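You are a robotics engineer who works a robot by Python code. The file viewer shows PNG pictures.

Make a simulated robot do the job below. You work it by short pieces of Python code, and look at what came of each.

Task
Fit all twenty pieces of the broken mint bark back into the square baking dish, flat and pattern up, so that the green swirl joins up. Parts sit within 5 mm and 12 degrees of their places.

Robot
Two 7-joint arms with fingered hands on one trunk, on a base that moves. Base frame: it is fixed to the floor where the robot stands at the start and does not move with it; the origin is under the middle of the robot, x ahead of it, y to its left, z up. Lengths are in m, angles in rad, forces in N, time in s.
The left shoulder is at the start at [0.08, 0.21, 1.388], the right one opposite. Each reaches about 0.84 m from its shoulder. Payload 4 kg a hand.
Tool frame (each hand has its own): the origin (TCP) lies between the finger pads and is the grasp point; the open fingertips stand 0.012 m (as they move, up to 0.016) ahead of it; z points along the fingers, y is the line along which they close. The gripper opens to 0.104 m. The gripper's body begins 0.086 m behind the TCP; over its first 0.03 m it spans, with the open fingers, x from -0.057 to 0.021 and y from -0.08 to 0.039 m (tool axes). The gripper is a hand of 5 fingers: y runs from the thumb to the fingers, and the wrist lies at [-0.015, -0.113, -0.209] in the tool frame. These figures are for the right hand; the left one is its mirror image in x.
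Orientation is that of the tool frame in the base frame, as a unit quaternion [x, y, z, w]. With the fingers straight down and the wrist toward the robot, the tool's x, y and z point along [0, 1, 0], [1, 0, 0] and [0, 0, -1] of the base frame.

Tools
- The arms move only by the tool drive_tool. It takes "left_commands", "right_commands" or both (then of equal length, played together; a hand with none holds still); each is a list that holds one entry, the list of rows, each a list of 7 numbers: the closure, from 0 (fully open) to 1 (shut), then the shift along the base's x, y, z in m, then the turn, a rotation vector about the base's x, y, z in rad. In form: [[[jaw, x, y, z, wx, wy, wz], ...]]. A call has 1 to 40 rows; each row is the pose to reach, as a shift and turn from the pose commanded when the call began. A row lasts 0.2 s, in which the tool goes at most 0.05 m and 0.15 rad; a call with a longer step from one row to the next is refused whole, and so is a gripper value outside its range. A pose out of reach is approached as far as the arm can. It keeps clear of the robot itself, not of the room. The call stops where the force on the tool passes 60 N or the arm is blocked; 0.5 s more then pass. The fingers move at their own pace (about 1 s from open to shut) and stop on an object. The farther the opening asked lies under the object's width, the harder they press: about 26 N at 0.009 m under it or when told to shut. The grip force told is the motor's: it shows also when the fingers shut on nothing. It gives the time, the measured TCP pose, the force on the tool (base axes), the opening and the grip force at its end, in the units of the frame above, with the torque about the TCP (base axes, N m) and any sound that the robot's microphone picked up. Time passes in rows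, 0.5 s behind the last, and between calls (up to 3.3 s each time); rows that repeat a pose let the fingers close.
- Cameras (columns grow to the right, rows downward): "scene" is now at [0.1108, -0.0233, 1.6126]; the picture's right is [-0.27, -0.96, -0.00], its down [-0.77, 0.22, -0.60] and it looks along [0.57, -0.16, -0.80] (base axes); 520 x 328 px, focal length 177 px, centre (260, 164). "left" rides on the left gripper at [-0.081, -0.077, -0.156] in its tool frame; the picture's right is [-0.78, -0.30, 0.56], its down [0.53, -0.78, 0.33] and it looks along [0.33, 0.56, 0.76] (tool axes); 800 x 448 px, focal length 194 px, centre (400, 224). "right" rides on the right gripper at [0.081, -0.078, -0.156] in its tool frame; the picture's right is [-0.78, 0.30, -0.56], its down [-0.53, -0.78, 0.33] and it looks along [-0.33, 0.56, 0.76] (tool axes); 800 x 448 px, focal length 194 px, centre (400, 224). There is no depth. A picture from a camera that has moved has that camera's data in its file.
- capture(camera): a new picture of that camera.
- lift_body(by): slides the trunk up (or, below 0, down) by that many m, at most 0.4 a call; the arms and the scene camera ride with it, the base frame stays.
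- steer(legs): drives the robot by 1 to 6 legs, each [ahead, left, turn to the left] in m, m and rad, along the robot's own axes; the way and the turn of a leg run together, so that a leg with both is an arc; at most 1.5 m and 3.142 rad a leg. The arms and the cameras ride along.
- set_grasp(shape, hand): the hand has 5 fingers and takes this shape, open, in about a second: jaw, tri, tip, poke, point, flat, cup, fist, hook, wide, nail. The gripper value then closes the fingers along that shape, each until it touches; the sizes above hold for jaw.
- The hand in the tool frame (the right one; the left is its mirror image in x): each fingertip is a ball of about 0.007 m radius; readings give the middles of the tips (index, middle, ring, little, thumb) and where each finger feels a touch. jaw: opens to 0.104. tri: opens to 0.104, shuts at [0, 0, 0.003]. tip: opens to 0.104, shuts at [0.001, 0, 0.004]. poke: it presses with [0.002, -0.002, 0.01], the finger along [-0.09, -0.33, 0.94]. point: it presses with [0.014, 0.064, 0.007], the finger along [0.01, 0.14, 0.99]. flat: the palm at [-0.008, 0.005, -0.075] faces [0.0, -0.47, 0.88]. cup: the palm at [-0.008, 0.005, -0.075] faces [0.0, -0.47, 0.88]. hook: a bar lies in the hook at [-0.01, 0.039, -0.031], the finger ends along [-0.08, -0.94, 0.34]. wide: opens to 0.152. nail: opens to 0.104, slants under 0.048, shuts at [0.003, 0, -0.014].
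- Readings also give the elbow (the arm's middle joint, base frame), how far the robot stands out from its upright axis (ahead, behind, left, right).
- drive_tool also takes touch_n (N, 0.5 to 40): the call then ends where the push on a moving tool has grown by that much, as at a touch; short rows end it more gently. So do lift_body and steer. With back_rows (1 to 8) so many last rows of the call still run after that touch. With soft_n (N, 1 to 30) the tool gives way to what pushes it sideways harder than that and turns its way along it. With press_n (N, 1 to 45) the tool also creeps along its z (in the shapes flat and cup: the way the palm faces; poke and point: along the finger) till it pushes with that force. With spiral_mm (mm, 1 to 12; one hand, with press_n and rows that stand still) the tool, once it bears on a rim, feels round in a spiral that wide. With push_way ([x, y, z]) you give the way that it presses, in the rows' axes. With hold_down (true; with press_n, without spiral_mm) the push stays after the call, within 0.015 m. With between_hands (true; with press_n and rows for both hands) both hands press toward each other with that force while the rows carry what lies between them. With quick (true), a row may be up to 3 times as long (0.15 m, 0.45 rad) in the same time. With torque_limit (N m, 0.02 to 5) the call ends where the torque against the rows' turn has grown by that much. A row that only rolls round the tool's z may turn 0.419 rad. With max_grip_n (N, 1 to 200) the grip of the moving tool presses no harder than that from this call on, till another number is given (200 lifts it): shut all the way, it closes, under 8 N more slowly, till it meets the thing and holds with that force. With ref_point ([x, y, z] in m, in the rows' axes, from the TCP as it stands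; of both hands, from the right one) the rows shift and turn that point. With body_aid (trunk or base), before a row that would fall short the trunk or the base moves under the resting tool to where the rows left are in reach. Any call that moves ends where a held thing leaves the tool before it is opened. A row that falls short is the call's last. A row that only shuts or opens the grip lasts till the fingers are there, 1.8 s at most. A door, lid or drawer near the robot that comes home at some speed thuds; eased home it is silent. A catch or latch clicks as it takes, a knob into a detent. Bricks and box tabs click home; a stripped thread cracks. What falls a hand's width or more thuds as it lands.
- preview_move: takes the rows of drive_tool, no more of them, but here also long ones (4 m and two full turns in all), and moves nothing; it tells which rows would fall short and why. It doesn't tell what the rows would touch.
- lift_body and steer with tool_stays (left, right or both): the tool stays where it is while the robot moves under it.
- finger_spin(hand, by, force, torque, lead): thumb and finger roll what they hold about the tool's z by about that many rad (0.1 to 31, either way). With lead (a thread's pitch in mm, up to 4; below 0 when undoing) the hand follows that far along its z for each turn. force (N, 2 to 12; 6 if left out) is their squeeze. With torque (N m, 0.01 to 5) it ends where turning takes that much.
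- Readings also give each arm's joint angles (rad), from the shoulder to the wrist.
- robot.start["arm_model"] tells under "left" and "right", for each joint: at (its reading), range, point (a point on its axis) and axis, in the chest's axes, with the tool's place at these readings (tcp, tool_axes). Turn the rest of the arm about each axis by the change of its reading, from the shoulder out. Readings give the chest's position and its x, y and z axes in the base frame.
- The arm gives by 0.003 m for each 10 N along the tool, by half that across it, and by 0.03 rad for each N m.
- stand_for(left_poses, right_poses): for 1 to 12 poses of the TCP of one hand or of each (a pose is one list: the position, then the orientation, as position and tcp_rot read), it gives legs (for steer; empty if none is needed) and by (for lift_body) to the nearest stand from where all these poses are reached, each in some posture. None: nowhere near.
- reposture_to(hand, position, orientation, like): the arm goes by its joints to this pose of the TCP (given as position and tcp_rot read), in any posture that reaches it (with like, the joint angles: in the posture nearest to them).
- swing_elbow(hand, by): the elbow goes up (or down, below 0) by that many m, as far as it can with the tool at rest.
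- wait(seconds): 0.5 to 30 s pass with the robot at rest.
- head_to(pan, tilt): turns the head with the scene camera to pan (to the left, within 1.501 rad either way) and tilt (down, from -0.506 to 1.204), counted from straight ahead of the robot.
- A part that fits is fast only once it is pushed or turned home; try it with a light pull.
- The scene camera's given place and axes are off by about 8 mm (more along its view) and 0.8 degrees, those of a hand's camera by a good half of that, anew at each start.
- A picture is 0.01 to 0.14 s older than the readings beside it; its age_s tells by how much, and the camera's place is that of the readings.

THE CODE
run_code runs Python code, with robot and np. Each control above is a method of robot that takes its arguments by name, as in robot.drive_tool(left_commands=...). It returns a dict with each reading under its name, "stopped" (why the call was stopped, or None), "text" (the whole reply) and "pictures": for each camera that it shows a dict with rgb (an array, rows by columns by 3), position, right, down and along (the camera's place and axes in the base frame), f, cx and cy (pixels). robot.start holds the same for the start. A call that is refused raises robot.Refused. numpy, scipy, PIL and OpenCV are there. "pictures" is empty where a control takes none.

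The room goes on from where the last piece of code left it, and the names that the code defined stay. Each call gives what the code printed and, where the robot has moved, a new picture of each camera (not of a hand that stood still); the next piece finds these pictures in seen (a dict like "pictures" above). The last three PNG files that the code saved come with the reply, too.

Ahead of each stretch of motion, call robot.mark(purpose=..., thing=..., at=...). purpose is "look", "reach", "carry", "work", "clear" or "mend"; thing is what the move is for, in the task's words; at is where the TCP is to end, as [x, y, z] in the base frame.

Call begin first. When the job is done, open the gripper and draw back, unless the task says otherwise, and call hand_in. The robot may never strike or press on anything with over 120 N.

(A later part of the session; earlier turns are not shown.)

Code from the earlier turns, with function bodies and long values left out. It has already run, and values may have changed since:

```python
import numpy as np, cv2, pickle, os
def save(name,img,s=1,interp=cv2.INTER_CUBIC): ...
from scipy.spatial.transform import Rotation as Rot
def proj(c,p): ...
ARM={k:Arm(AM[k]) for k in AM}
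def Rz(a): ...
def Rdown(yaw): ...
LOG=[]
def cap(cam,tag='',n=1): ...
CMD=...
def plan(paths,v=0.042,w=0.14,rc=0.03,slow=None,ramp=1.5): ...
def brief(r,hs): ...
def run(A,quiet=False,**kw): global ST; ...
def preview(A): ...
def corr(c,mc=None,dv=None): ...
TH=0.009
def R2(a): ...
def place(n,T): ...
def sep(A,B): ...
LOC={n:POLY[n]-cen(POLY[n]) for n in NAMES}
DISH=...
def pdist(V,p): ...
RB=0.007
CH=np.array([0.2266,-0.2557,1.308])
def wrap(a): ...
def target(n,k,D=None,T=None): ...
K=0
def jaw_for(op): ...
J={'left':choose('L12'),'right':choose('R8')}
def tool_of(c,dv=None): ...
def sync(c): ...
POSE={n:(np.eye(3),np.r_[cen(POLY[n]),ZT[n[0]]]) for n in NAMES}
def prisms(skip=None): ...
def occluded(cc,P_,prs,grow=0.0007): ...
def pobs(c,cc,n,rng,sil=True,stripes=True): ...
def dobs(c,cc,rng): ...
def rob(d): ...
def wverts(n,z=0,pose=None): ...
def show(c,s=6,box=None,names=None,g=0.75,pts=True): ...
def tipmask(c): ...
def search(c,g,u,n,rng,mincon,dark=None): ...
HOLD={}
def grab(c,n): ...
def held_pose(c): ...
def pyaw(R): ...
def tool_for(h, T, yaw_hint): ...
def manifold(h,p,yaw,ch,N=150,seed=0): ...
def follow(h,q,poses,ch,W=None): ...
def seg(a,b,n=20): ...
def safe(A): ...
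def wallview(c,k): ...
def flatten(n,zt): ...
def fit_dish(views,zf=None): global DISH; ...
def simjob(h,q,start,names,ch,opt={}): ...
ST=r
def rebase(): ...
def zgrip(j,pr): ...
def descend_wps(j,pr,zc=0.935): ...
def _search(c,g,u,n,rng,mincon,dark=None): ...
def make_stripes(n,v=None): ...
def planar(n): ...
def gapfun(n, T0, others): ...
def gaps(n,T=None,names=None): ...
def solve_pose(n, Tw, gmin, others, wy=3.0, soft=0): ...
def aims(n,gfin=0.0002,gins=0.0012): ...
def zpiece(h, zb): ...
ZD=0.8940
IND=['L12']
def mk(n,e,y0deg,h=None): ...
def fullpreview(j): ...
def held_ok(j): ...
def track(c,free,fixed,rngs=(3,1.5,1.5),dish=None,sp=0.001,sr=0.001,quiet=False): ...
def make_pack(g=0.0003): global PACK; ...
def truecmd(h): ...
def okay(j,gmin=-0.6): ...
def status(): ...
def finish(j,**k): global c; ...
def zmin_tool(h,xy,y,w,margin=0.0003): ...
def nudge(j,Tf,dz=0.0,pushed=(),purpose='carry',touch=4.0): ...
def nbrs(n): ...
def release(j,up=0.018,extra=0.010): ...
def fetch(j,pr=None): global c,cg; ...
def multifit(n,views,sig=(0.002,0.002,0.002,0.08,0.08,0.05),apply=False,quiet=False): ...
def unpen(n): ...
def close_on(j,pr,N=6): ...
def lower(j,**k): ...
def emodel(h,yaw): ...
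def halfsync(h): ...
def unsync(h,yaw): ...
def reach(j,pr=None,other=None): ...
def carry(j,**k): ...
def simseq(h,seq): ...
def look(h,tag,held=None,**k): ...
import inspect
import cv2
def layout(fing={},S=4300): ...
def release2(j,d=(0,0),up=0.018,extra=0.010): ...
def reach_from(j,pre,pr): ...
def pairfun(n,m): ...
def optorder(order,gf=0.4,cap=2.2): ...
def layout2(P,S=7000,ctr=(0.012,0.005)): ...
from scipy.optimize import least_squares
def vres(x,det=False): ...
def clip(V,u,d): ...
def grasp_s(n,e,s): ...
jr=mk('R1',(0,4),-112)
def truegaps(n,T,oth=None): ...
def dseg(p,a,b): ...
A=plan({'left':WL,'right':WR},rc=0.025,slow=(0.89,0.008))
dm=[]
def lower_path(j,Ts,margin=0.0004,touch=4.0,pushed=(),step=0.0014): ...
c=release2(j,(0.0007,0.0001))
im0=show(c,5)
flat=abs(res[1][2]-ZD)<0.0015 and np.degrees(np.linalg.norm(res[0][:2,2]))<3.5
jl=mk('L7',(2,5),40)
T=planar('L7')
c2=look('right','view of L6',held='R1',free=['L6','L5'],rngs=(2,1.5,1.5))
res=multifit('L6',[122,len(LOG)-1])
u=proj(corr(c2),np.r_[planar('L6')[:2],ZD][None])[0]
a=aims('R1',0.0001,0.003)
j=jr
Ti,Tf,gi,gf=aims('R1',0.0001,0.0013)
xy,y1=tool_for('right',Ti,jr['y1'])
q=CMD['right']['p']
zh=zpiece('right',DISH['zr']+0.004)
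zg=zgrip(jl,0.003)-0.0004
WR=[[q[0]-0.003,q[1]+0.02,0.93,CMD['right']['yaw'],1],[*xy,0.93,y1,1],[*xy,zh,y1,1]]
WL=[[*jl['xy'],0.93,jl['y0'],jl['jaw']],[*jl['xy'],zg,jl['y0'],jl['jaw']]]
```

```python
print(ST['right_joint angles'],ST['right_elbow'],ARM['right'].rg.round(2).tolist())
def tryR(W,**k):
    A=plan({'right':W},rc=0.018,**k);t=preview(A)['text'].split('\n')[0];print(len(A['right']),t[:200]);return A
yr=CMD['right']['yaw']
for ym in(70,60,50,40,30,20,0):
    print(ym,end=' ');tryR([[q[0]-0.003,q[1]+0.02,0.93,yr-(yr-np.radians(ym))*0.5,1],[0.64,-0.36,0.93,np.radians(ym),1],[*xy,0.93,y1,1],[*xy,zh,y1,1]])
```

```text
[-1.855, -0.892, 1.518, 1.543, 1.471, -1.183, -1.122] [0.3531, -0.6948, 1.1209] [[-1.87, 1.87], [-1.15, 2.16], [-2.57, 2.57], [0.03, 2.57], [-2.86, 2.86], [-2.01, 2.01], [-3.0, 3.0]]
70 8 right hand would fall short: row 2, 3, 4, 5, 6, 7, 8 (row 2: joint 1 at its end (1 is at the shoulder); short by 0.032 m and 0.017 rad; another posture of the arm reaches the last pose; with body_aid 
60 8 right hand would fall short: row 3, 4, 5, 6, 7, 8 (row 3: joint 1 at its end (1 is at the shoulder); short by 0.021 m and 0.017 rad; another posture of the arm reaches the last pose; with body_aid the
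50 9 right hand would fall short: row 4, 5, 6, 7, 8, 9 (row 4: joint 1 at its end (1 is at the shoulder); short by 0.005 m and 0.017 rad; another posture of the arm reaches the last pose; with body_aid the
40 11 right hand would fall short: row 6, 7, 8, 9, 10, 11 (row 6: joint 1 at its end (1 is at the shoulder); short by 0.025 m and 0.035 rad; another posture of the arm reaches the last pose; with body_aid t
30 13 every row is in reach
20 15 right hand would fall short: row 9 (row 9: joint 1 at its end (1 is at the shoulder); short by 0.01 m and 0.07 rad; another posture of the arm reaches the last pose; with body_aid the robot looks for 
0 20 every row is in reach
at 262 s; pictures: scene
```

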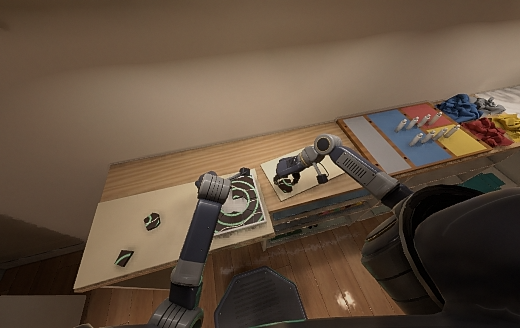

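```python
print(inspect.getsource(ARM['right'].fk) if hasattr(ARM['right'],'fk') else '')
AR=ARM['right'];q0=np.array(ST['right_joint angles']);f0=AR.fk(q0)
def resid(qq,ez):
    f=AR.fk(qq);return np.r_[(f[0]-f0[0])*100,Rot.from_matrix(f[1]@f0[1].T).as_rotvec()*10,(f[2][3][2]+CH[2]-ez)*100]
qq=q0.copy()
for ez in np.arange(1.11,0.99,-0.015):
    s_=least_squares(resid,qq,args=(ez,));qq=s_.x;print('%.3f'%ez,qq.round(2),(AR.fk(qq)[2][3]+CH).round(3),'%.3f'%s_.cost)
```

```text
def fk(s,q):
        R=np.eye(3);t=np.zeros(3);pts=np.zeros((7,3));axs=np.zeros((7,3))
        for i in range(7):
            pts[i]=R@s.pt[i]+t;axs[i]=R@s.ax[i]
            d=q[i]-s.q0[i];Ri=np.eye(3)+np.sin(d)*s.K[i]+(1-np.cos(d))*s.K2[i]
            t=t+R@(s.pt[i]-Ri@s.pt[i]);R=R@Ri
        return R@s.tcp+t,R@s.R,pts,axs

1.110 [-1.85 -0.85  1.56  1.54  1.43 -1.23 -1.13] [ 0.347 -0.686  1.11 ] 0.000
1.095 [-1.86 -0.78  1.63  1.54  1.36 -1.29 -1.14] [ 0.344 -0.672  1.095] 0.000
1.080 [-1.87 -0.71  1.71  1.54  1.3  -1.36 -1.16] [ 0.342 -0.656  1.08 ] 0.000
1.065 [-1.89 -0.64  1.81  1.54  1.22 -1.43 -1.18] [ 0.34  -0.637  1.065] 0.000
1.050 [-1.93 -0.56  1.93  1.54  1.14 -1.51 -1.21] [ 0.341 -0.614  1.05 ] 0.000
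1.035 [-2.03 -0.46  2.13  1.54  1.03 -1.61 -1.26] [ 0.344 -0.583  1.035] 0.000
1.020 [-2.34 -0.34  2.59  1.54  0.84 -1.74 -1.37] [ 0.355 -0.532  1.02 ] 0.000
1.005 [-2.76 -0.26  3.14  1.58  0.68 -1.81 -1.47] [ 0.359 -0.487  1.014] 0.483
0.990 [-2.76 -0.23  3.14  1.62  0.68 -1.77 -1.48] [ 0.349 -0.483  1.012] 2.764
at 262 s; pictures: none, as the robot has not moved
```

```python
def mkW(ym,xv,yv,zv=0.93):
    return [[q[0]+0.1*(xv-q[0]),q[1]+0.1*(yv-q[1]),0.928,yr-(yr-np.radians(ym))*0.3,1],[xv,yv,zv,np.radians(ym),1],[*xy,0.93,y1,1],[*xy,zh,y1,1]]
A_=plan({'right':mkW(30,0.64,-0.36)},rc=0.018);print(preview(A_)['text'])
for xv in(0.60,0.63,0.66,0.69):
  for yv in(-0.38,-0.32,-0.27):
    o=[]
    for ym in(60,50,40,30,20,10):
        A_=plan({'right':mkW(ym,xv,yv)},rc=0.03);o.append('ok' if preview(A_)['text'].startswith('every') else '--')
    print(xv,yv,o)
```

```text
every row is in reach
right fingertips at the last pose, as now bent (base frame): [[0.644, -0.21, 0.91], [0.645, -0.243, 0.973], [0.661, -0.248, 0.98], [0.672, -0.252, 0.985], [0.628, -0.27, 0.91]]
0.6 -0.38 ['--', '--', 'ok', '--', 'ok', 'ok']
0.6 -0.32 ['--', 'ok', 'ok', 'ok', 'ok', 'ok']
0.6 -0.27 ['--', '--', 'ok', 'ok', 'ok', 'ok']
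0.63 -0.38 ['--', '--', '--', '--', 'ok', 'ok']
0.63 -0.32 ['--', '--', '--', 'ok', 'ok', 'ok']
0.63 -0.27 ['--', '--', '--', '--', 'ok', 'ok']
0.66 -0.38 ['--', '--', '--', '--', '--', 'ok']
0.66 -0.32 ['--', '--', '--', '--', '--', 'ok']
0.66 -0.27 ['--', '--', '--', '--', '--', '--']
0.69 -0.38 ['--', '--', '--', '--', '--', '--']
0.69 -0.32 ['--', '--', '--', '--', '--', '--']
0.69 -0.27 ['--', '--', '--', '--', '--', '--']
at 262 s; pictures: scene
```

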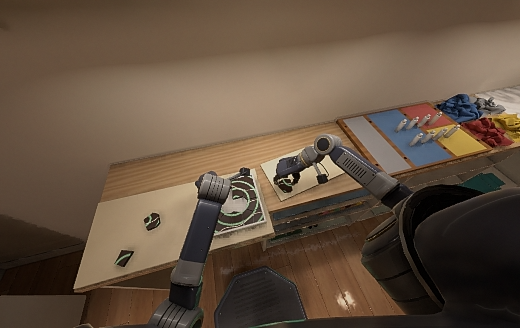

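```python
for xv,yv in[(0.56,-0.36),(0.56,-0.30),(0.58,-0.35),(0.58,-0.30),(0.60,-0.32)]:
    o=[]
    for ym in(74,60,50,40,30,20):
        A_=plan({'right':mkW(ym,xv,yv)},rc=0.04);g1=preview(A_)['text'].startswith('every')
        e=A_['right'][-1];B={'right':np.vstack([A_['right'],[e+np.array([0.012,-0.006,0,0.07,0])*k for k in(1,2,3)]])};g2=preview(B)['text'].startswith('every')
        o.append('%d:%s%s'%(ym,'ok' if g1 else '--','+' if g2 else ' '))
    print(xv,yv,o)
for ym,xv,yv in[(40,0.58,-0.33),(30,0.58,-0.33)]:
    A_=plan({'right':mkW(ym,xv,yv)},rc=0.04);qs=follow('right',np.array(ST['right_joint angles']),[(a[:3],a[3]) for a in A_['right']],CH);print(np.array([np.r_[x,ok] for x,ok in qs]).round(2))
```

```text
0.56 -0.36 ['74:-- ', '60:-- ', '50:ok+', '40:ok+', '30:ok+', '20:ok+']
0.56 -0.3 ['74:-- ', '60:ok+', '50:ok+', '40:ok+', '30:ok+', '20:ok+']
0.58 -0.35 ['74:-- ', '60:ok+', '50:ok+', '40:ok+', '30:ok+', '20:ok+']
0.58 -0.3 ['74:-- ', '60:ok+', '50:ok+', '40:ok+', '30:ok+', '20:ok+']
0.6 -0.32 ['74:-- ', '60:-- ', '50:ok+', '40:ok+', '30:ok+', '20:ok+']
[[-1.84 -0.89  1.51  1.57  1.45 -1.17 -1.06  1.  ]
 [-1.79 -0.88  1.48  1.69  1.35 -1.12 -0.86  1.  ]
 [-1.75 -0.83  1.39  1.84  1.15 -1.06 -0.58  1.  ]
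 [-1.73 -0.76  1.29  1.96  0.91 -1.05 -0.32  1.  ]
 [-1.72 -0.65  1.19  2.04  0.65 -1.09 -0.07  1.  ]
 [-1.85 -0.56  1.22  2.03  0.54 -1.14 -0.01  1.  ]
 [-1.85 -0.    1.57  1.95  0.39 -1.42 -0.62  0.  ]
 [-1.44  0.31  1.34  1.85  0.24 -1.57 -0.98  1.  ]
 [-1.28  0.42  1.22  1.75  0.2  -1.63 -1.13  1.  ]
 [-1.18  0.49  1.14  1.64  0.17 -1.66 -1.25  1.  ]
 [-1.18  0.48  1.15  1.61  0.19 -1.62 -1.27  1.  ]]
[[-1.84 -0.89  1.51  1.57  1.45 -1.17 -1.07  1.  ]
 [-1.79 -0.88  1.48  1.67  1.36 -1.12 -0.89  1.  ]
 [-1.74 -0.85  1.42  1.79  1.21 -1.07 -0.65  1.  ]
 [-1.7  -0.78  1.33  1.92  0.98 -1.04 -0.38  1.  ]
 [-1.67 -0.68  1.22  2.02  0.71 -1.07 -0.1   1.  ]
 [-1.66 -0.56  1.11  2.08  0.43 -1.14  0.13  1.  ]
 [-1.81 -0.47  1.18  2.05  0.39 -1.19  0.1   1.  ]
 [-1.85 -0.25  1.37  1.98  0.41 -1.29 -0.24  1.  ]
 [-1.6   0.24  1.45  1.91  0.23 -1.49 -0.81  1.  ]
 [-1.4   0.33  1.29  1.83  0.22 -1.56 -0.98  1.  ]
 [-1.26  0.42  1.2   1.73  0.2  -1.62 -1.12  1.  ]
 [-1.17  0.48  1.13  1.64  0.18 -1.65 -1.24  1.  ]
 [-1.18  0.47  1.14  1.6   0.2  -1.62 -1.26  1.  ]]
at 262 s; pictures: scene
```

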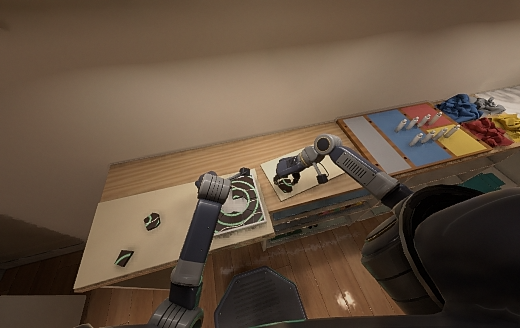

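```python
WR=mkW(42,0.57,-0.325)
A=plan({'left':WL,'right':WR},v=0.028,w=0.09,rc=0.035,slow=(0.887,0.006));safe(A);print(len(A['left']))
dm=[]
for a,b in zip(A['left'],A['right']):
    pl=[a[:3]+Rdown(a[3])@v for v in([-0.081,-0.077,-0.156],[0.015,-0.113,-0.209],[0,0,0])];wr=b[:3]+Rdown(b[3])@[-0.015,-0.113,-0.209];cr=b[:3]+Rdown(b[3])@[0.081,-0.078,-0.156]
    wl=pl[1];el=np.array(ST['left_elbow'])+(a[:3]-A['left'][0,:3])*[0,0.6,0]
    dm.append(min([dseg(x,wr,b[:3]) for x in pl]+[np.linalg.norm(x-cr) for x in pl]+[dseg(cr,wl,el),dseg(wr,wl,el)]))
print(np.round(dm,2),A['left'][:,2].round(3),A['right'][:,2].round(3));assert min(dm)>0.15
robot.mark(purpose='carry',thing='piece of mint bark (R1); the left hand reaches for L7',at=[*map(float,xy),float(zh)])
r=run(A);print(r['right_joint angles'],r['right_elbow']);c=look('right','over R1',held='R1');held_ok(jr);status();print(gaps('R1'),aims('R1',0.0001,0.003)[2])
save('a.png',show(c,5))
```

```text
16
[0.23 0.23 0.23 0.23 0.23 0.23 0.23 0.23 0.23 0.23 0.24 0.24 0.22 0.21
 0.2  0.2 ] [0.924 0.924 0.925 0.925 0.926 0.926 0.927 0.928 0.928 0.929 0.929 0.923
 0.905 0.894 0.888 0.886] [0.91  0.92  0.927 0.928 0.929 0.929 0.929 0.93  0.93  0.93  0.93  0.93
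 0.93  0.929 0.921 0.913]
L t 266.3 p [0.6526 0.0322 0.887 ] err mm [0. 0. 0.] yaw 39.4 (cmd 39.4) tilt [-0.4 -0.3] F [0.2, 0.9, -0.4] open 0.0678 grip 0.0 elb z 1.0116 stop: stopped in row 16 (right hand): the held thing left the tool; the commanded pose is now the measured one
R t 266.3 p [ 0.638  -0.2359  0.9166] err mm [0. 0. 0.] yaw 76.3 (cmd 76.3) tilt [-0.1  0.2] F [0.1, 0.1, 0.4] open 0.0211 grip 0.1 elb z 1.0342 stop: stopped in row 16 (right hand): the held thing left the tool; the commanded pose is now the measured one
    ["left joints allow a turn about the tool's z of: [2.094, -2.967]", "right joints allow a turn about the tool's z of: [4.014, -0.873]", 'stopped in row 16 (right hand): the held thing left the tool; the commanded pose is now the measured one']
[-1.155, 0.45, 1.086, 1.618, 0.22, -1.62, -1.223] [0.3403, -0.3491, 1.0342]
  view 124 dv [-0.4 -1.9 -0.4] sd [0.12 0.08 0.09] L12:70/0.12 L5:71/0.08 L8:99/0.06 R8:79/0.05 R5:82/0.10 R3:140/0.05 R2:143/0.08 R7:79/0.13 L1:53/0.10 L4:152/0.13 L3:127/0.24 R6:84/0.05 R1:4/0.40 L7:154/0.14 L10:132/0.10 dish:114/0.22
     R1 moved mm [ 0.47 -0.45  0.02] deg [0.03 0.06 0.  ]
   sync right [-0.52 -1.54 -0.86] yaw -0.08 tilt [-0.01  0.21]
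   off its aim [-0.4  0.8 -0.9]
   in hand [ 3.5 -4.8  0.9]
   turned in hand [-0.  0.  0.] tilt [ 0.3 -0.1]
   hold: opening-width -31.7 NOT OK
   in dish: L9(-0.7,0.5,0) L12(-0.3,0.1,-0) L11(1.5,0.9,-0) L5(0.3,0.7,1) L8(0.6,0.1,2) L2(-0.1,0.2,1) R8(0.1,-0.1,0) R5(0.6,0.1,-1) R3(-0.2,1.9,-0) R2(-0.3,2.7,-1) R7(0.1,0.6,1) R4(-0.1,0.9,1) L1(0.3,-1.3,0) L4(1.4,0.2,-0) L3(0.3,-0.2,-0) R6(1.9,0.8,-0) L6(0.4,1.7,-0)
{'L5': [0.2, 0.5], 'L8': [0.6, 0.9], 'R3': [3.0, 3.7], 'R2': [2.2, 2.7], 'R6': [1.7, 1.8], 'L6': [0.3, 0.8]} 1.2922934041188816
at 267 s; pictures: scene, right, left, a.png
```

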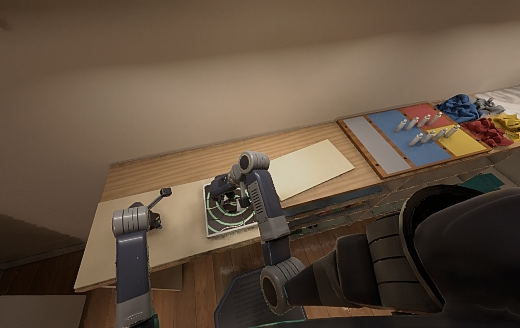

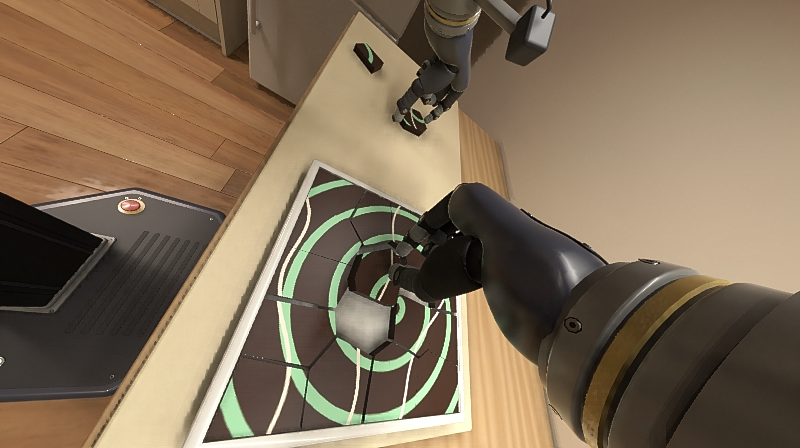

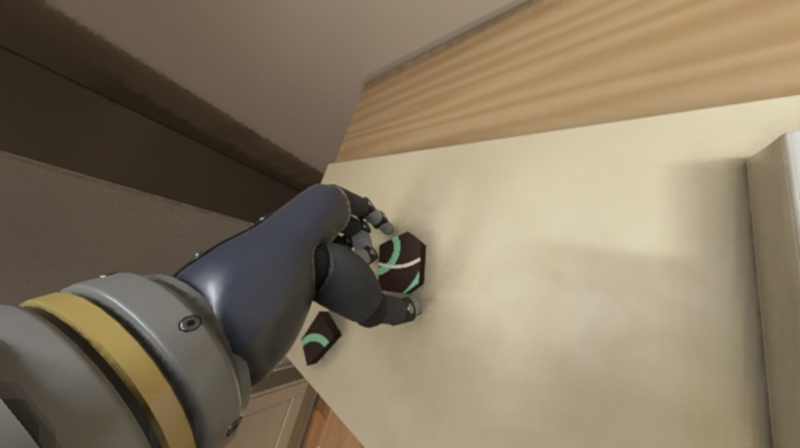

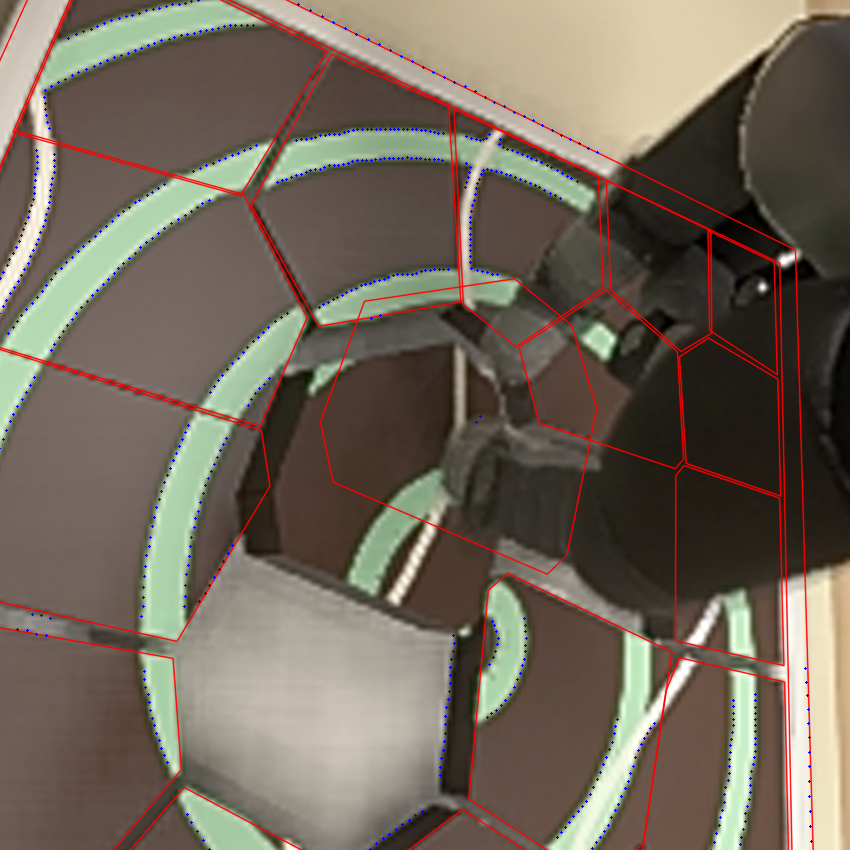

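```python
HOLD.pop('right',None)
print(ST['text'][-900:])
c=cap('right','R1 dropped',6)
im=((c['rgb']/255.)**0.6*255).astype(np.uint8)
save('a.png',cv2.resize(im[215:365,310:460],None,fx=8,fy=8,interpolation=cv2.INTER_CUBIC))
```

```text
e: [0.1, 0.1, 0.4]
right_moment: [0.0, 0.02, -0.02]
right_opening: 0.0211
right_grasp_force: 0.1
right_shape: tip
right_fingertips: [[0.0, 0.0165, 0.004], [-0.0077, -0.0044, -0.0473], [-0.025, -0.0075, -0.0547], [-0.0363, -0.0082, -0.062], [-0.0003, -0.0204, 0.0023]]
right_joint angles: [-1.155, 0.45, 1.086, 1.618, 0.22, -1.62, -1.223]
right_elbow: [0.3403, -0.3491, 1.0342]
left joints allow a turn about the tool's z of: [2.094, -2.967]
right joints allow a turn about the tool's z of: [4.014, -0.873]
trunk travel left (down, up): [-0.684, 0.156]
robot x, y, heading: [0.2245, -0.2573, 0.004]
stands out: [0.481, 0.27, 0.35, 0.295]
chest position: [0.2275, -0.2547, 1.3085]
chest axes: [[1.0, 0.0032, -0.0017], [-0.0032, 1.0, -0.0007], [0.0017, 0.0007, 1.0]]
head pan, tilt: [-0.276, 0.929]
stopped in row 16 (right hand): the held thing left the tool; the commanded pose is now the measured one
at 267 s; pictures: a.png
```

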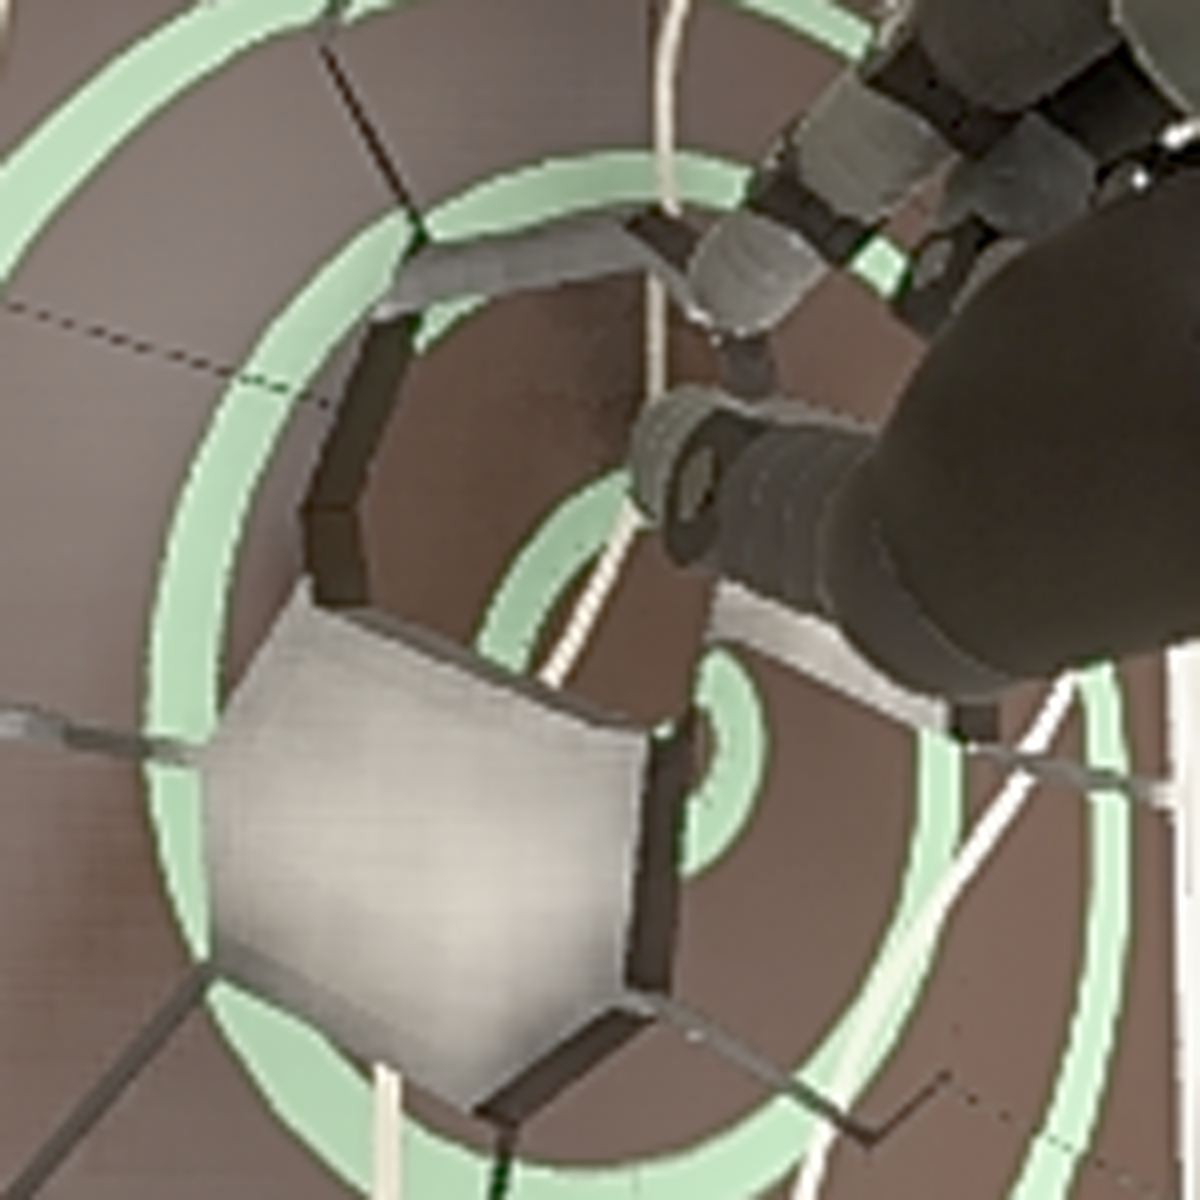

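```python
IND_=[m for m in IND]
POSE['R1']=(Rz(target('R1',K)[2]),np.r_[target('R1',K)[:2],ZD+0.005])
track(c,{},IND_,quiet=True);cc=corr(c)
obs=[(6,0,420,315),(7,0,360,508),(0,0,370,603),(1,0,665,730),(5,0,655,270),(6,1,372,318),(7,1,302,512),(0,1,313,603)]
P0=POSE['R1']
def ps(x):return Rot.from_rotvec(x[3:]).as_matrix()@P0[0],P0[1]+x[:3]*1e-3
def rs(x):
    R,t=ps(x);return np.concatenate([proj(cc,(R@np.r_[LOC['R1'][i],-TH*b]+t)[None])[0]-(np.array([u,v])/8+[310,215]) for i,b,u,v in obs])
s_=least_squares(rs,np.zeros(6));print(s_.x.round(3),np.abs(s_.fun).max());POSE['R1']=ps(s_.x)
track(c,{'R1':[0.003]*3+[0.1]*3},IND_,rngs=(3,2,1.5))
R,t=POSE['R1'];print('off',((planar('R1')-target('R1',K))*[1e3,1e3,57.3]).round(1),'top',(t[2]-ZD)*1e3,'normal',np.degrees(R[:2,2]).round(1))
Vb=wverts('R1',-TH)
for i,b in enumerate(Vb):
    ds={m:pdist(place(m,planar(m)),b[:2]) for m in IND};m=min(ds,key=ds.get);print(i,b[:2].round(4),'above floor %.1f'%((b[2]-DISH['zf'])*1e3),m,'%.1f'%(ds[m]*1e3))
save('a.png',show(c,8,(310,215,460,365)))
```

```text
[-0.245 -9.241 -2.706  0.059  0.185  0.038] 1.0272196502947395
  view 125 dv [-0.4 -1.9 -0.4] sd [0.09 0.12 0.07] R1:114/0.06 L12:70/0.12 L5:80/0.16 L8:99/0.06 R8:79/0.05 R5:83/0.09 R3:140/0.06 R2:141/0.10 R7:79/0.17 L1:53/0.11 L4:152/0.12 L3:127/0.25 R6:82/0.06
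     R1 moved mm [-1.86 -0.89  3.22] deg [-2.07  3.16  0.24]
off [ -2.1 -10.1   2.1] top 5.5166134086136465 normal [13.7 -1.1]
0 [ 0.6003 -0.2722] above floor 11.6 R2 2.3
1 [ 0.6453 -0.2789] above floor 0.3 R6 7.4
2 [ 0.6495 -0.2747] above floor -0.6 R6 3.2
3 [ 0.6542 -0.2441] above floor -1.2 L6 13.5
4 [ 0.6462 -0.228 ] above floor 1.1 L6 12.0
5 [ 0.631  -0.2227] above floor 5.0 L8 7.6
6 [ 0.5997 -0.2388] above floor 12.4 R3 -0.5
7 [ 0.596  -0.2627] above floor 12.8 R2 -5.0
at 267 s; pictures: a.png
```

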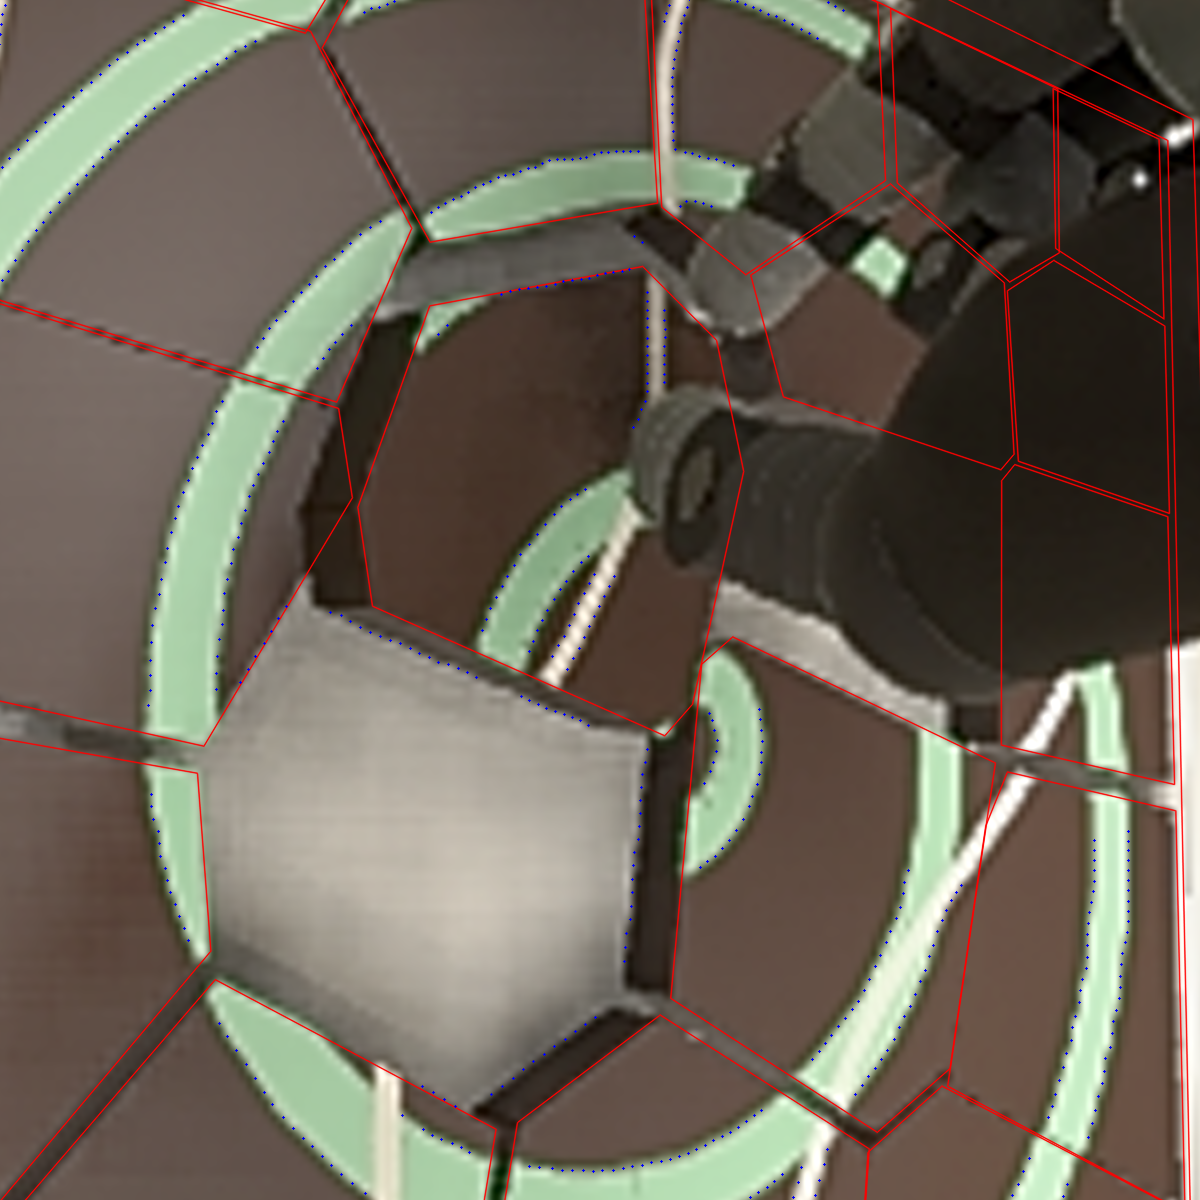

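```python
h='right';sync(c);p0=CMD[h]['p'].copy();y0=CMD[h]['yaw'];xt=Rdown(y0)[:,0]
tv=-xt*np.radians(10);Rt=Rot.from_rotvec(tv).as_matrix()@Rdown(y0)
if Rt[2,1]<0:tv=-tv;Rt=Rot.from_rotvec(tv).as_matrix()@Rdown(y0)
jw=jaw_for(0.070);th=np.array([0,-0.042,0.0028]);ix_=np.array([0,0.042,0.004])
tb=np.array([0.6186,-0.2855,0.8925]);pS=tb-Rt@th;print('TCP',pS.round(4),'index',(pS+Rt@ix_).round(4))
up=pS+[0,0,0.018];d=up-p0
rows=[[jw,*(d*t),*(tv*t)] for t in(0.25,0.6,0.9)]+[[jw,*(pS+[0,0,dz]-p0),*tv] for dz in(0.013,0.006,0.002,0)]
rows=[[float(x) for x in r_] for r_ in rows]
t=robot.preview_move(right_commands=[rows])['text'];print(t);assert t.startswith('every')
robot.mark(purpose='mend',thing='piece of mint bark (R1), which slipped and lies on an edge',at=[*map(float,pS)])
ST=robot.drive_tool(right_commands=[rows],touch_n=4);CMD[h].update(p=pS.copy(),jaw=jw);brief(ST,['right'])
def lookR1(tag,free={}):
    c=cap('right',tag,4);track(c,{'R1':[0.002]*3+[0.06]*3,**free},[m for m in IND if m!='R1'],rngs=(4,3,2,1.5));p,R=tool_of(c);CMD['right']['p']=p.copy()
    tb=p+R@np.array(ST['right_fingertips'][4]);ib=p+R@np.array(ST['right_fingertips'][0]);Rr,t=POSE['R1'];l=(tb-t)@Rr
    print('   R1 off',((planar('R1')-target('R1',K))*[1e3,1e3,57.3]).round(1),'top %.1f'%((t[2]-ZD)*1e3),'normal',np.degrees(Rr[:2,2]).round(1),'| thumb',tb.round(4),'gap %.1f'%((pdist(LOC['R1'],l[:2])-RB)*1e3),'index',ib.round(4))
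    return c
c=lookR1('thumb at R1');save('a.png',show(c,6,(290,180,480,370)))
```

```text
   sync right [-0.05 -0.03 -0.  ] yaw -0.01 tilt [-0.03  0.2 ]
TCP [ 0.6283 -0.2458  0.9026] index [ 0.6383 -0.2049  0.9059]
every row is in reach
right fingertips at the last pose, as now bent (base frame): [[0.63, -0.237, 0.9], [0.634, -0.26, 0.949], [0.649, -0.268, 0.957], [0.659, -0.274, 0.963], [0.626, -0.258, 0.899]]
R t 269.3 p [ 0.6282 -0.2464  0.9059] err mm [-0.1 -0.6  3.3] yaw 76.3 (cmd 76.2) tilt [2.1 9.5] F [-0.2, -0.4, 0.4] open 0.0736 grip 0.1 elb z 1.0209 stop: None
    ["right joints allow a turn about the tool's z of: [0.349, -2.793]"]
  view 126 dv [0.3 0.4 0.2] sd [0.06 0.1  0.08] R1:135/0.06 L12:70/0.10 L5:61/0.14 L8:99/0.07 R8:79/0.08 R5:82/0.14 R3:140/0.06 R2:139/0.11 R7:75/0.11 L1:56/0.15 L4:150/0.11 L3:127/0.24 R6:34/0.03 L6:7/0.11
     R1 moved mm [-0.33 -0.21  0.66] deg [0.38 0.11 0.08]
   R1 off [ -2.4 -10.3   2.3] top 6.2 normal [13.8 -1.4] | thumb [ 0.6185 -0.2874  0.8933] gap 5.2 index [ 0.6387 -0.2058  0.9069]
at 269 s; pictures: scene, right, a.png
```

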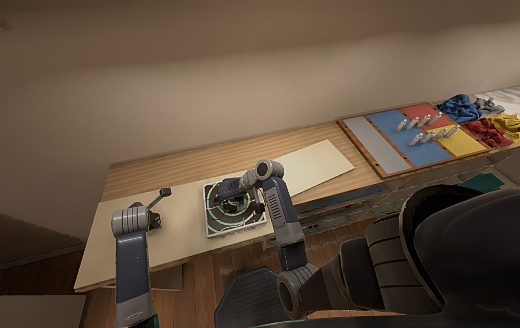

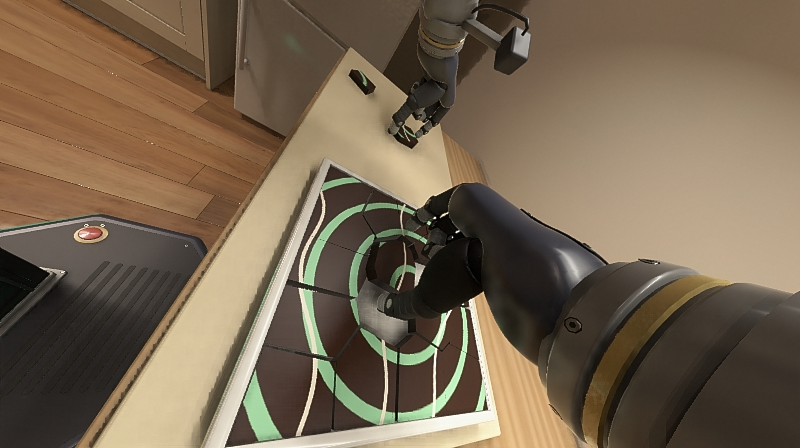

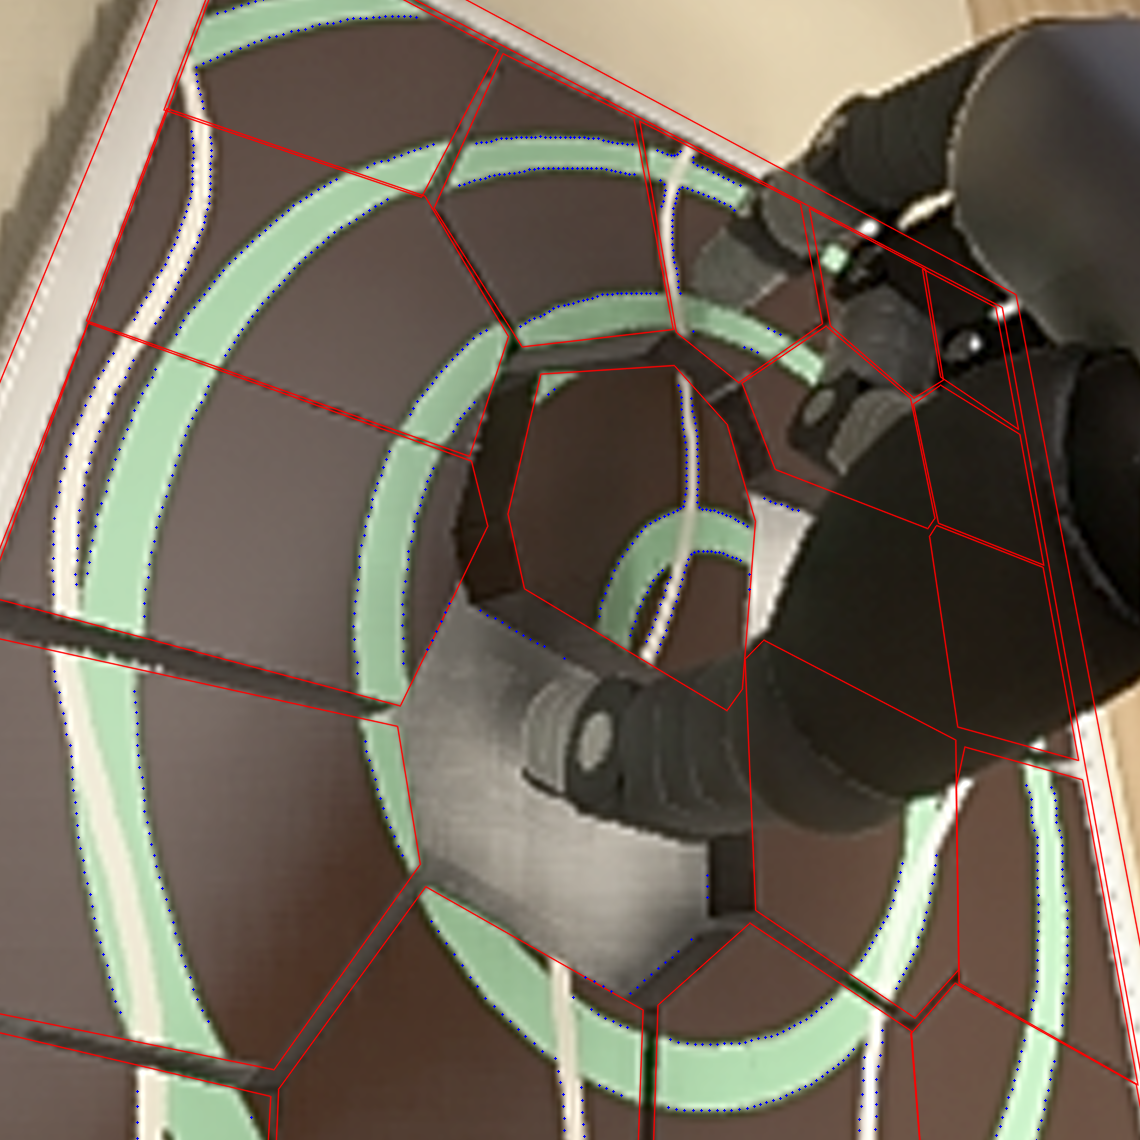

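```python
def pushR(ds,touch=2.5,what='piece of mint bark (R1), slid into its place',purpose='mend',step=0.0022,h='right'):
    p=CMD[h]['p'].copy();y=CMD[h]['yaw'];P=[p]+[p+np.array(d)*1e-3 for d in ds];rows=[]
    for a,b in zip(P,P[1:]):
        k=max(1,int(np.ceil(np.linalg.norm(b-a)/step)));rows+=[[*(a+(b-a)*t),y,CMD[h]['jaw']] for t in np.linspace(0,1,k+1)[1:]]
    A={h:np.array(rows)};safe(A);robot.mark(purpose=purpose,thing=what,at=[*map(float,P[-1])]);return run(A,touch_n=touch)
r=pushR([(0.8,5.5,-0.8),(0.9,8.7,-0.8),(3.2,13.5,-0.8)])
R,t=POSE['R1'];POSE['R1']=(R,t+[0.002,0.007,0])
c=lookR1('pushed R1');save('a.png',show(c,6,(290,180,480,370)))
```

```text
R t 271.3 p [ 0.6318 -0.2328  0.9019] err mm [ 0.1  0.8 -0.6] yaw 76.3 (cmd 76.2) tilt [2.1 9.5] F [0.7, -1.1, -0.3] open 0.0737 grip 0.0 elb z 1.0229 stop: None
    ["right joints allow a turn about the tool's z of: [0.524, -1.047]"]
  view 127 dv [ 0.1 -1.4 -1.1] sd [0.06 0.1  0.07] R1:133/0.06 L12:70/0.10 L5:76/0.17 L8:99/0.06 R8:79/0.07 R5:46/0.15 R3:140/0.07 R2:145/0.11 R7:75/0.15 R4:8/0.12 L1:64/0.11 L4:143/0.14 L3:107/0.28 R6:72/0.06
     R1 moved mm [ 0.59  2.58 -0.8 ] deg [-5.54 -4.09 -3.49]
   R1 off [ 0.2 -0.8 -1.8] top 5.4 normal [9.9 3.3] | thumb [ 0.6215 -0.2737  0.8913] gap 0.5 index [ 0.6417 -0.1921  0.9049]
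at 271 s; pictures: scene, right, a.png
```

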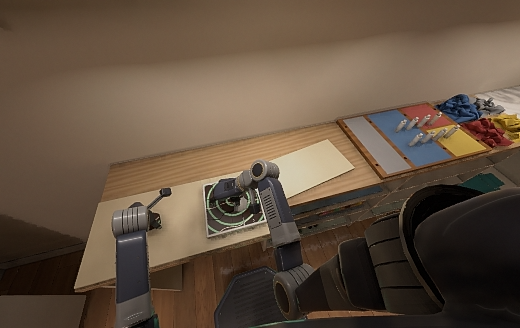

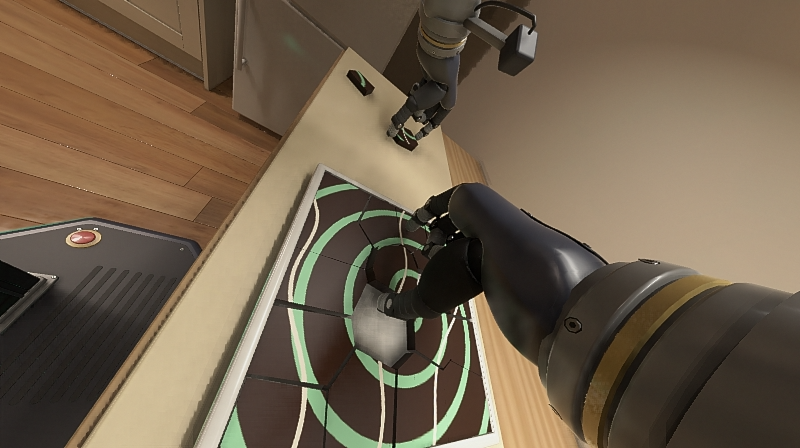

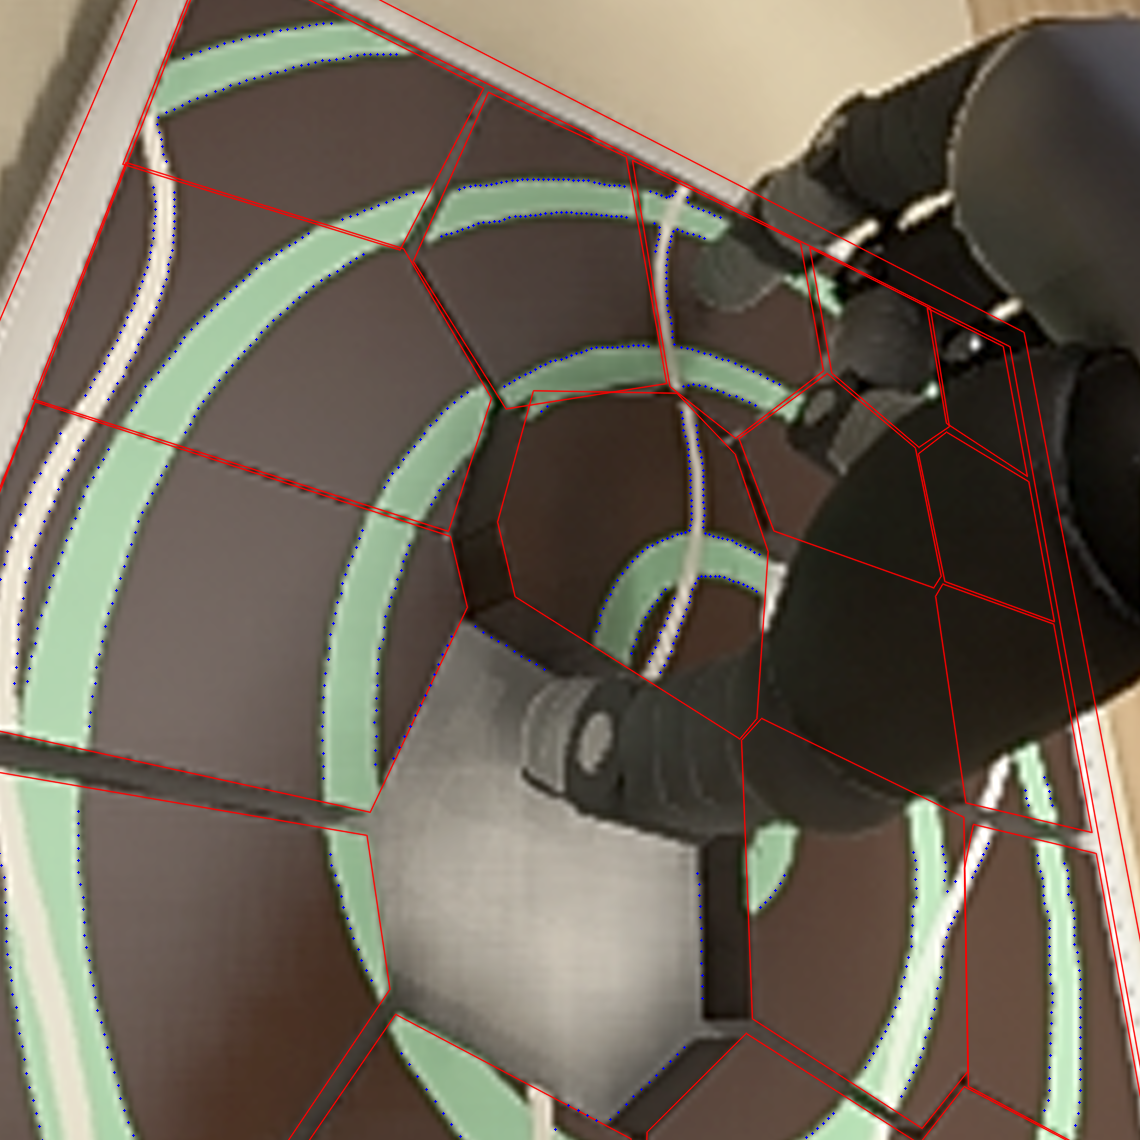

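```python
def corners(n):
    Vb=wverts(n,-TH);Vt=wverts(n,0)
    for i,b in enumerate(Vb):
        ds={m:pdist(place(m,planar(m)),b[:2]) for m in IND if m!=n};m=min(ds,key=ds.get);dt={m:pdist(place(m,planar(m)),Vt[i,:2]) for m in IND if m!=n};mt=min(dt,key=dt.get)
        print('   ',i,b[:2].round(4),'above floor %.1f'%((b[2]-DISH['zf'])*1e3),m,'%.1f'%(ds[m]*1e3),'| top',mt,'%.1f'%(dt[mt]*1e3))
    print('    bottom outline',{m:round(sep(Vb[:,:2],place(m,planar(m)))*1e3,1) for m in IND if m!=n and sep(Vb[:,:2],place(m,planar(m)))<0.005})
    print('    top outline',{m:round(sep(Vt[:,:2],place(m,planar(m)))*1e3,1) for m in IND if m!=n and sep(Vt[:,:2],place(m,planar(m)))<0.005})
FL=[0.001,0.001,1e-5,1e-5,1e-5,0.02]
c=lookR1('R1 again',{m:FL for m in['R2','R3','L8','R6']});corners('R1');status();print(ST['right_fingertips'],ST.get('right_touch'))
```

```text
view 128 dv [ 0.1 -1.3 -1.1] sd [0.07 0.12 0.08] R1:133/0.06 R2:146/0.11 R3:140/0.07 L8:99/0.06 R6:71/0.05 L12:70/0.10 L5:76/0.16 R8:79/0.07 R5:46/0.13 R7:75/0.15 R4:8/0.13 L1:64/0.11 L4:143/0.13 L3:107/0.29
     R1 moved mm [ 0.25  0.16 -0.38] deg [-0.26 -0.37 -0.05]
   R1 off [ 0.4 -0.6 -1.9] top 5.0 normal [9.5 3.5] | thumb [ 0.6215 -0.2737  0.8913] gap 0.8 index [ 0.6417 -0.1921  0.9048]
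    0 [ 0.602  -0.2614] above floor 10.6 R2 0.3 | top R2 1.8
    1 [ 0.6472 -0.2717] above floor 3.6 R6 5.4 | top R6 3.5
    2 [ 0.6517 -0.2678] above floor 2.6 R6 2.3 | top R6 1.5
    3 [ 0.6584 -0.2378] above floor -0.4 L6 5.8 | top L6 4.4
    4 [ 0.6513 -0.2211] above floor -0.2 L6 4.4 | top L6 2.4
    5 [ 0.6362 -0.2145] above floor 1.9 L8 2.6 | top L5 2.4
    6 [ 0.6035 -0.228 ] above floor 8.3 R3 1.2 | top L8 0.9
    7 [ 0.5983 -0.2516] above floor 10.6 R2 -0.9 | top R2 1.1
    bottom outline {'L5': np.float64(3.7), 'L8': np.float64(0.5), 'R3': np.float64(0.7), 'R2': np.float64(-1.0), 'R6': np.float64(2.3), 'L6': np.float64(4.4)}
    top outline {'L5': np.float64(2.4), 'L8': np.float64(0.6), 'R3': np.float64(2.4), 'R2': np.float64(1.0), 'R6': np.float64(1.5), 'L6': np.float64(2.4)}
   in dish: L9(-0.7,0.5,0) L12(-0.3,0.1,-0) L11(1.5,0.9,-0) L5(0.3,0.7,1) L8(0.8,0.2,2) L2(-0.1,0.2,1) R8(0.1,-0.1,0) R5(0.6,0.1,-1) R3(-0.2,1.9,-0) R2(-0.3,2.8,-1) R7(0.1,0.6,1) R4(-0.1,0.9,1) L1(0.3,-1.3,0) L4(1.4,0.2,-0) L3(0.3,-0.2,-0) R6(1.9,0.7,-0) L6(0.4,1.7,-0)
[[-0.0001, 0.0425, 0.0037], [-0.0077, -0.0044, -0.0473], [-0.025, -0.0075, -0.0547], [-0.0363, -0.0082, -0.062], [0.0002, -0.0426, 0.0027]] None
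at 271 s; pictures: none, as the robot has not moved
```

```python
r=pushR([(1.8,2.0,0.2)],step=0.001)
best=None;keep=POSE['R1']
c=cap('right','pushed R1 2',4)
for nm,P in(('flat',(Rz(target('R1',K)[2]),np.r_[target('R1',K)[:2]+[0.0005,0.0005],ZD])),('tilted',(keep[0],keep[1]+[0.001,0.0015,0]))):
    POSE['R1']=P;pr_=track(c,{'R1':[0.002]*3+[0.06]*3},[m for m in IND if m!='R1'],rngs=(4,3,2,1.5),quiet=True);Rr,t=POSE['R1']
    sc=(np.abs(pr_['R1'])<0.3).sum();print(nm,len(pr_['R1']),sc,'top %.1f'%((t[2]-ZD)*1e3),np.degrees(Rr[:2,2]).round(1))
    if best is None or sc>best[0]:best=(sc,POSE['R1'])
POSE['R1']=best[1];c=lookR1('R1 2',{m:FL for m in['L8']});corners('R1');save('a.png',show(c,6,(290,180,480,370)))
```

```text
R t 272.1 p [ 0.6331 -0.2313  0.9035] err mm [-0.2  0.1  2.1] yaw 76.3 (cmd 76.2) tilt [2.1 9.5] F [0.9, 0.1, 0.6] open 0.0737 grip 0.1 elb z 1.0248 stop: None
    ["right joints allow a turn about the tool's z of: [0.524, -1.047]"]
flat 130 127 top 0.5 [ 0.2 -0.3]
tilted 130 127 top 1.2 [ 0.9 -0.4]
  view 130 dv [0.7 0.2 0. ] sd [0.06 0.1  0.08] R1:130/0.08 L8:99/0.10 L12:70/0.09 L5:77/0.15 R8:79/0.08 R5:43/0.14 R3:140/0.06 R2:145/0.11 R7:75/0.16 R4:7/0.06 L1:64/0.15 L4:138/0.18 L3:99/0.29 R6:73/0.05
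   R1 off [ 1.1 -0.3 -1. ] top 0.6 normal [ 0.2 -0.3] | thumb [ 0.6232 -0.2726  0.8922] gap 0.6 index [ 0.6434 -0.1911  0.9058]
    0 [ 0.6044 -0.2609] above floor 0.3 R2 2.3 | top R2 2.4
    1 [ 0.6503 -0.2704] above floor 0.0 R6 2.3 | top R6 2.2
    2 [ 0.6548 -0.2663] above floor 0.0 R6 1.3 | top R6 1.2
    3 [ 0.6613 -0.2361] above floor 0.1 L6 3.2 | top L6 3.3
    4 [ 0.6539 -0.2196] above floor 0.2 L6 1.4 | top L6 1.4
    5 [ 0.6385 -0.2133] above floor 0.3 L5 1.7 | top L5 1.8
    6 [ 0.6055 -0.2275] above floor 0.4 L8 1.1 | top L8 1.2
    7 [ 0.6004 -0.2513] above floor 0.3 R2 1.3 | top R2 1.3
    bottom outline {'L5': np.float64(1.7), 'L8': np.float64(0.9), 'R3': np.float64(2.7), 'R2': np.float64(1.2), 'R6': np.float64(1.3), 'L6': np.float64(1.4)}
    top outline {'L5': np.float64(1.8), 'L8': np.float64(1.0), 'R3': np.float64(2.8), 'R2': np.float64(1.3), 'R6': np.float64(1.2), 'L6': np.float64(1.4)}
at 272 s; pictures: scene, a.png
```

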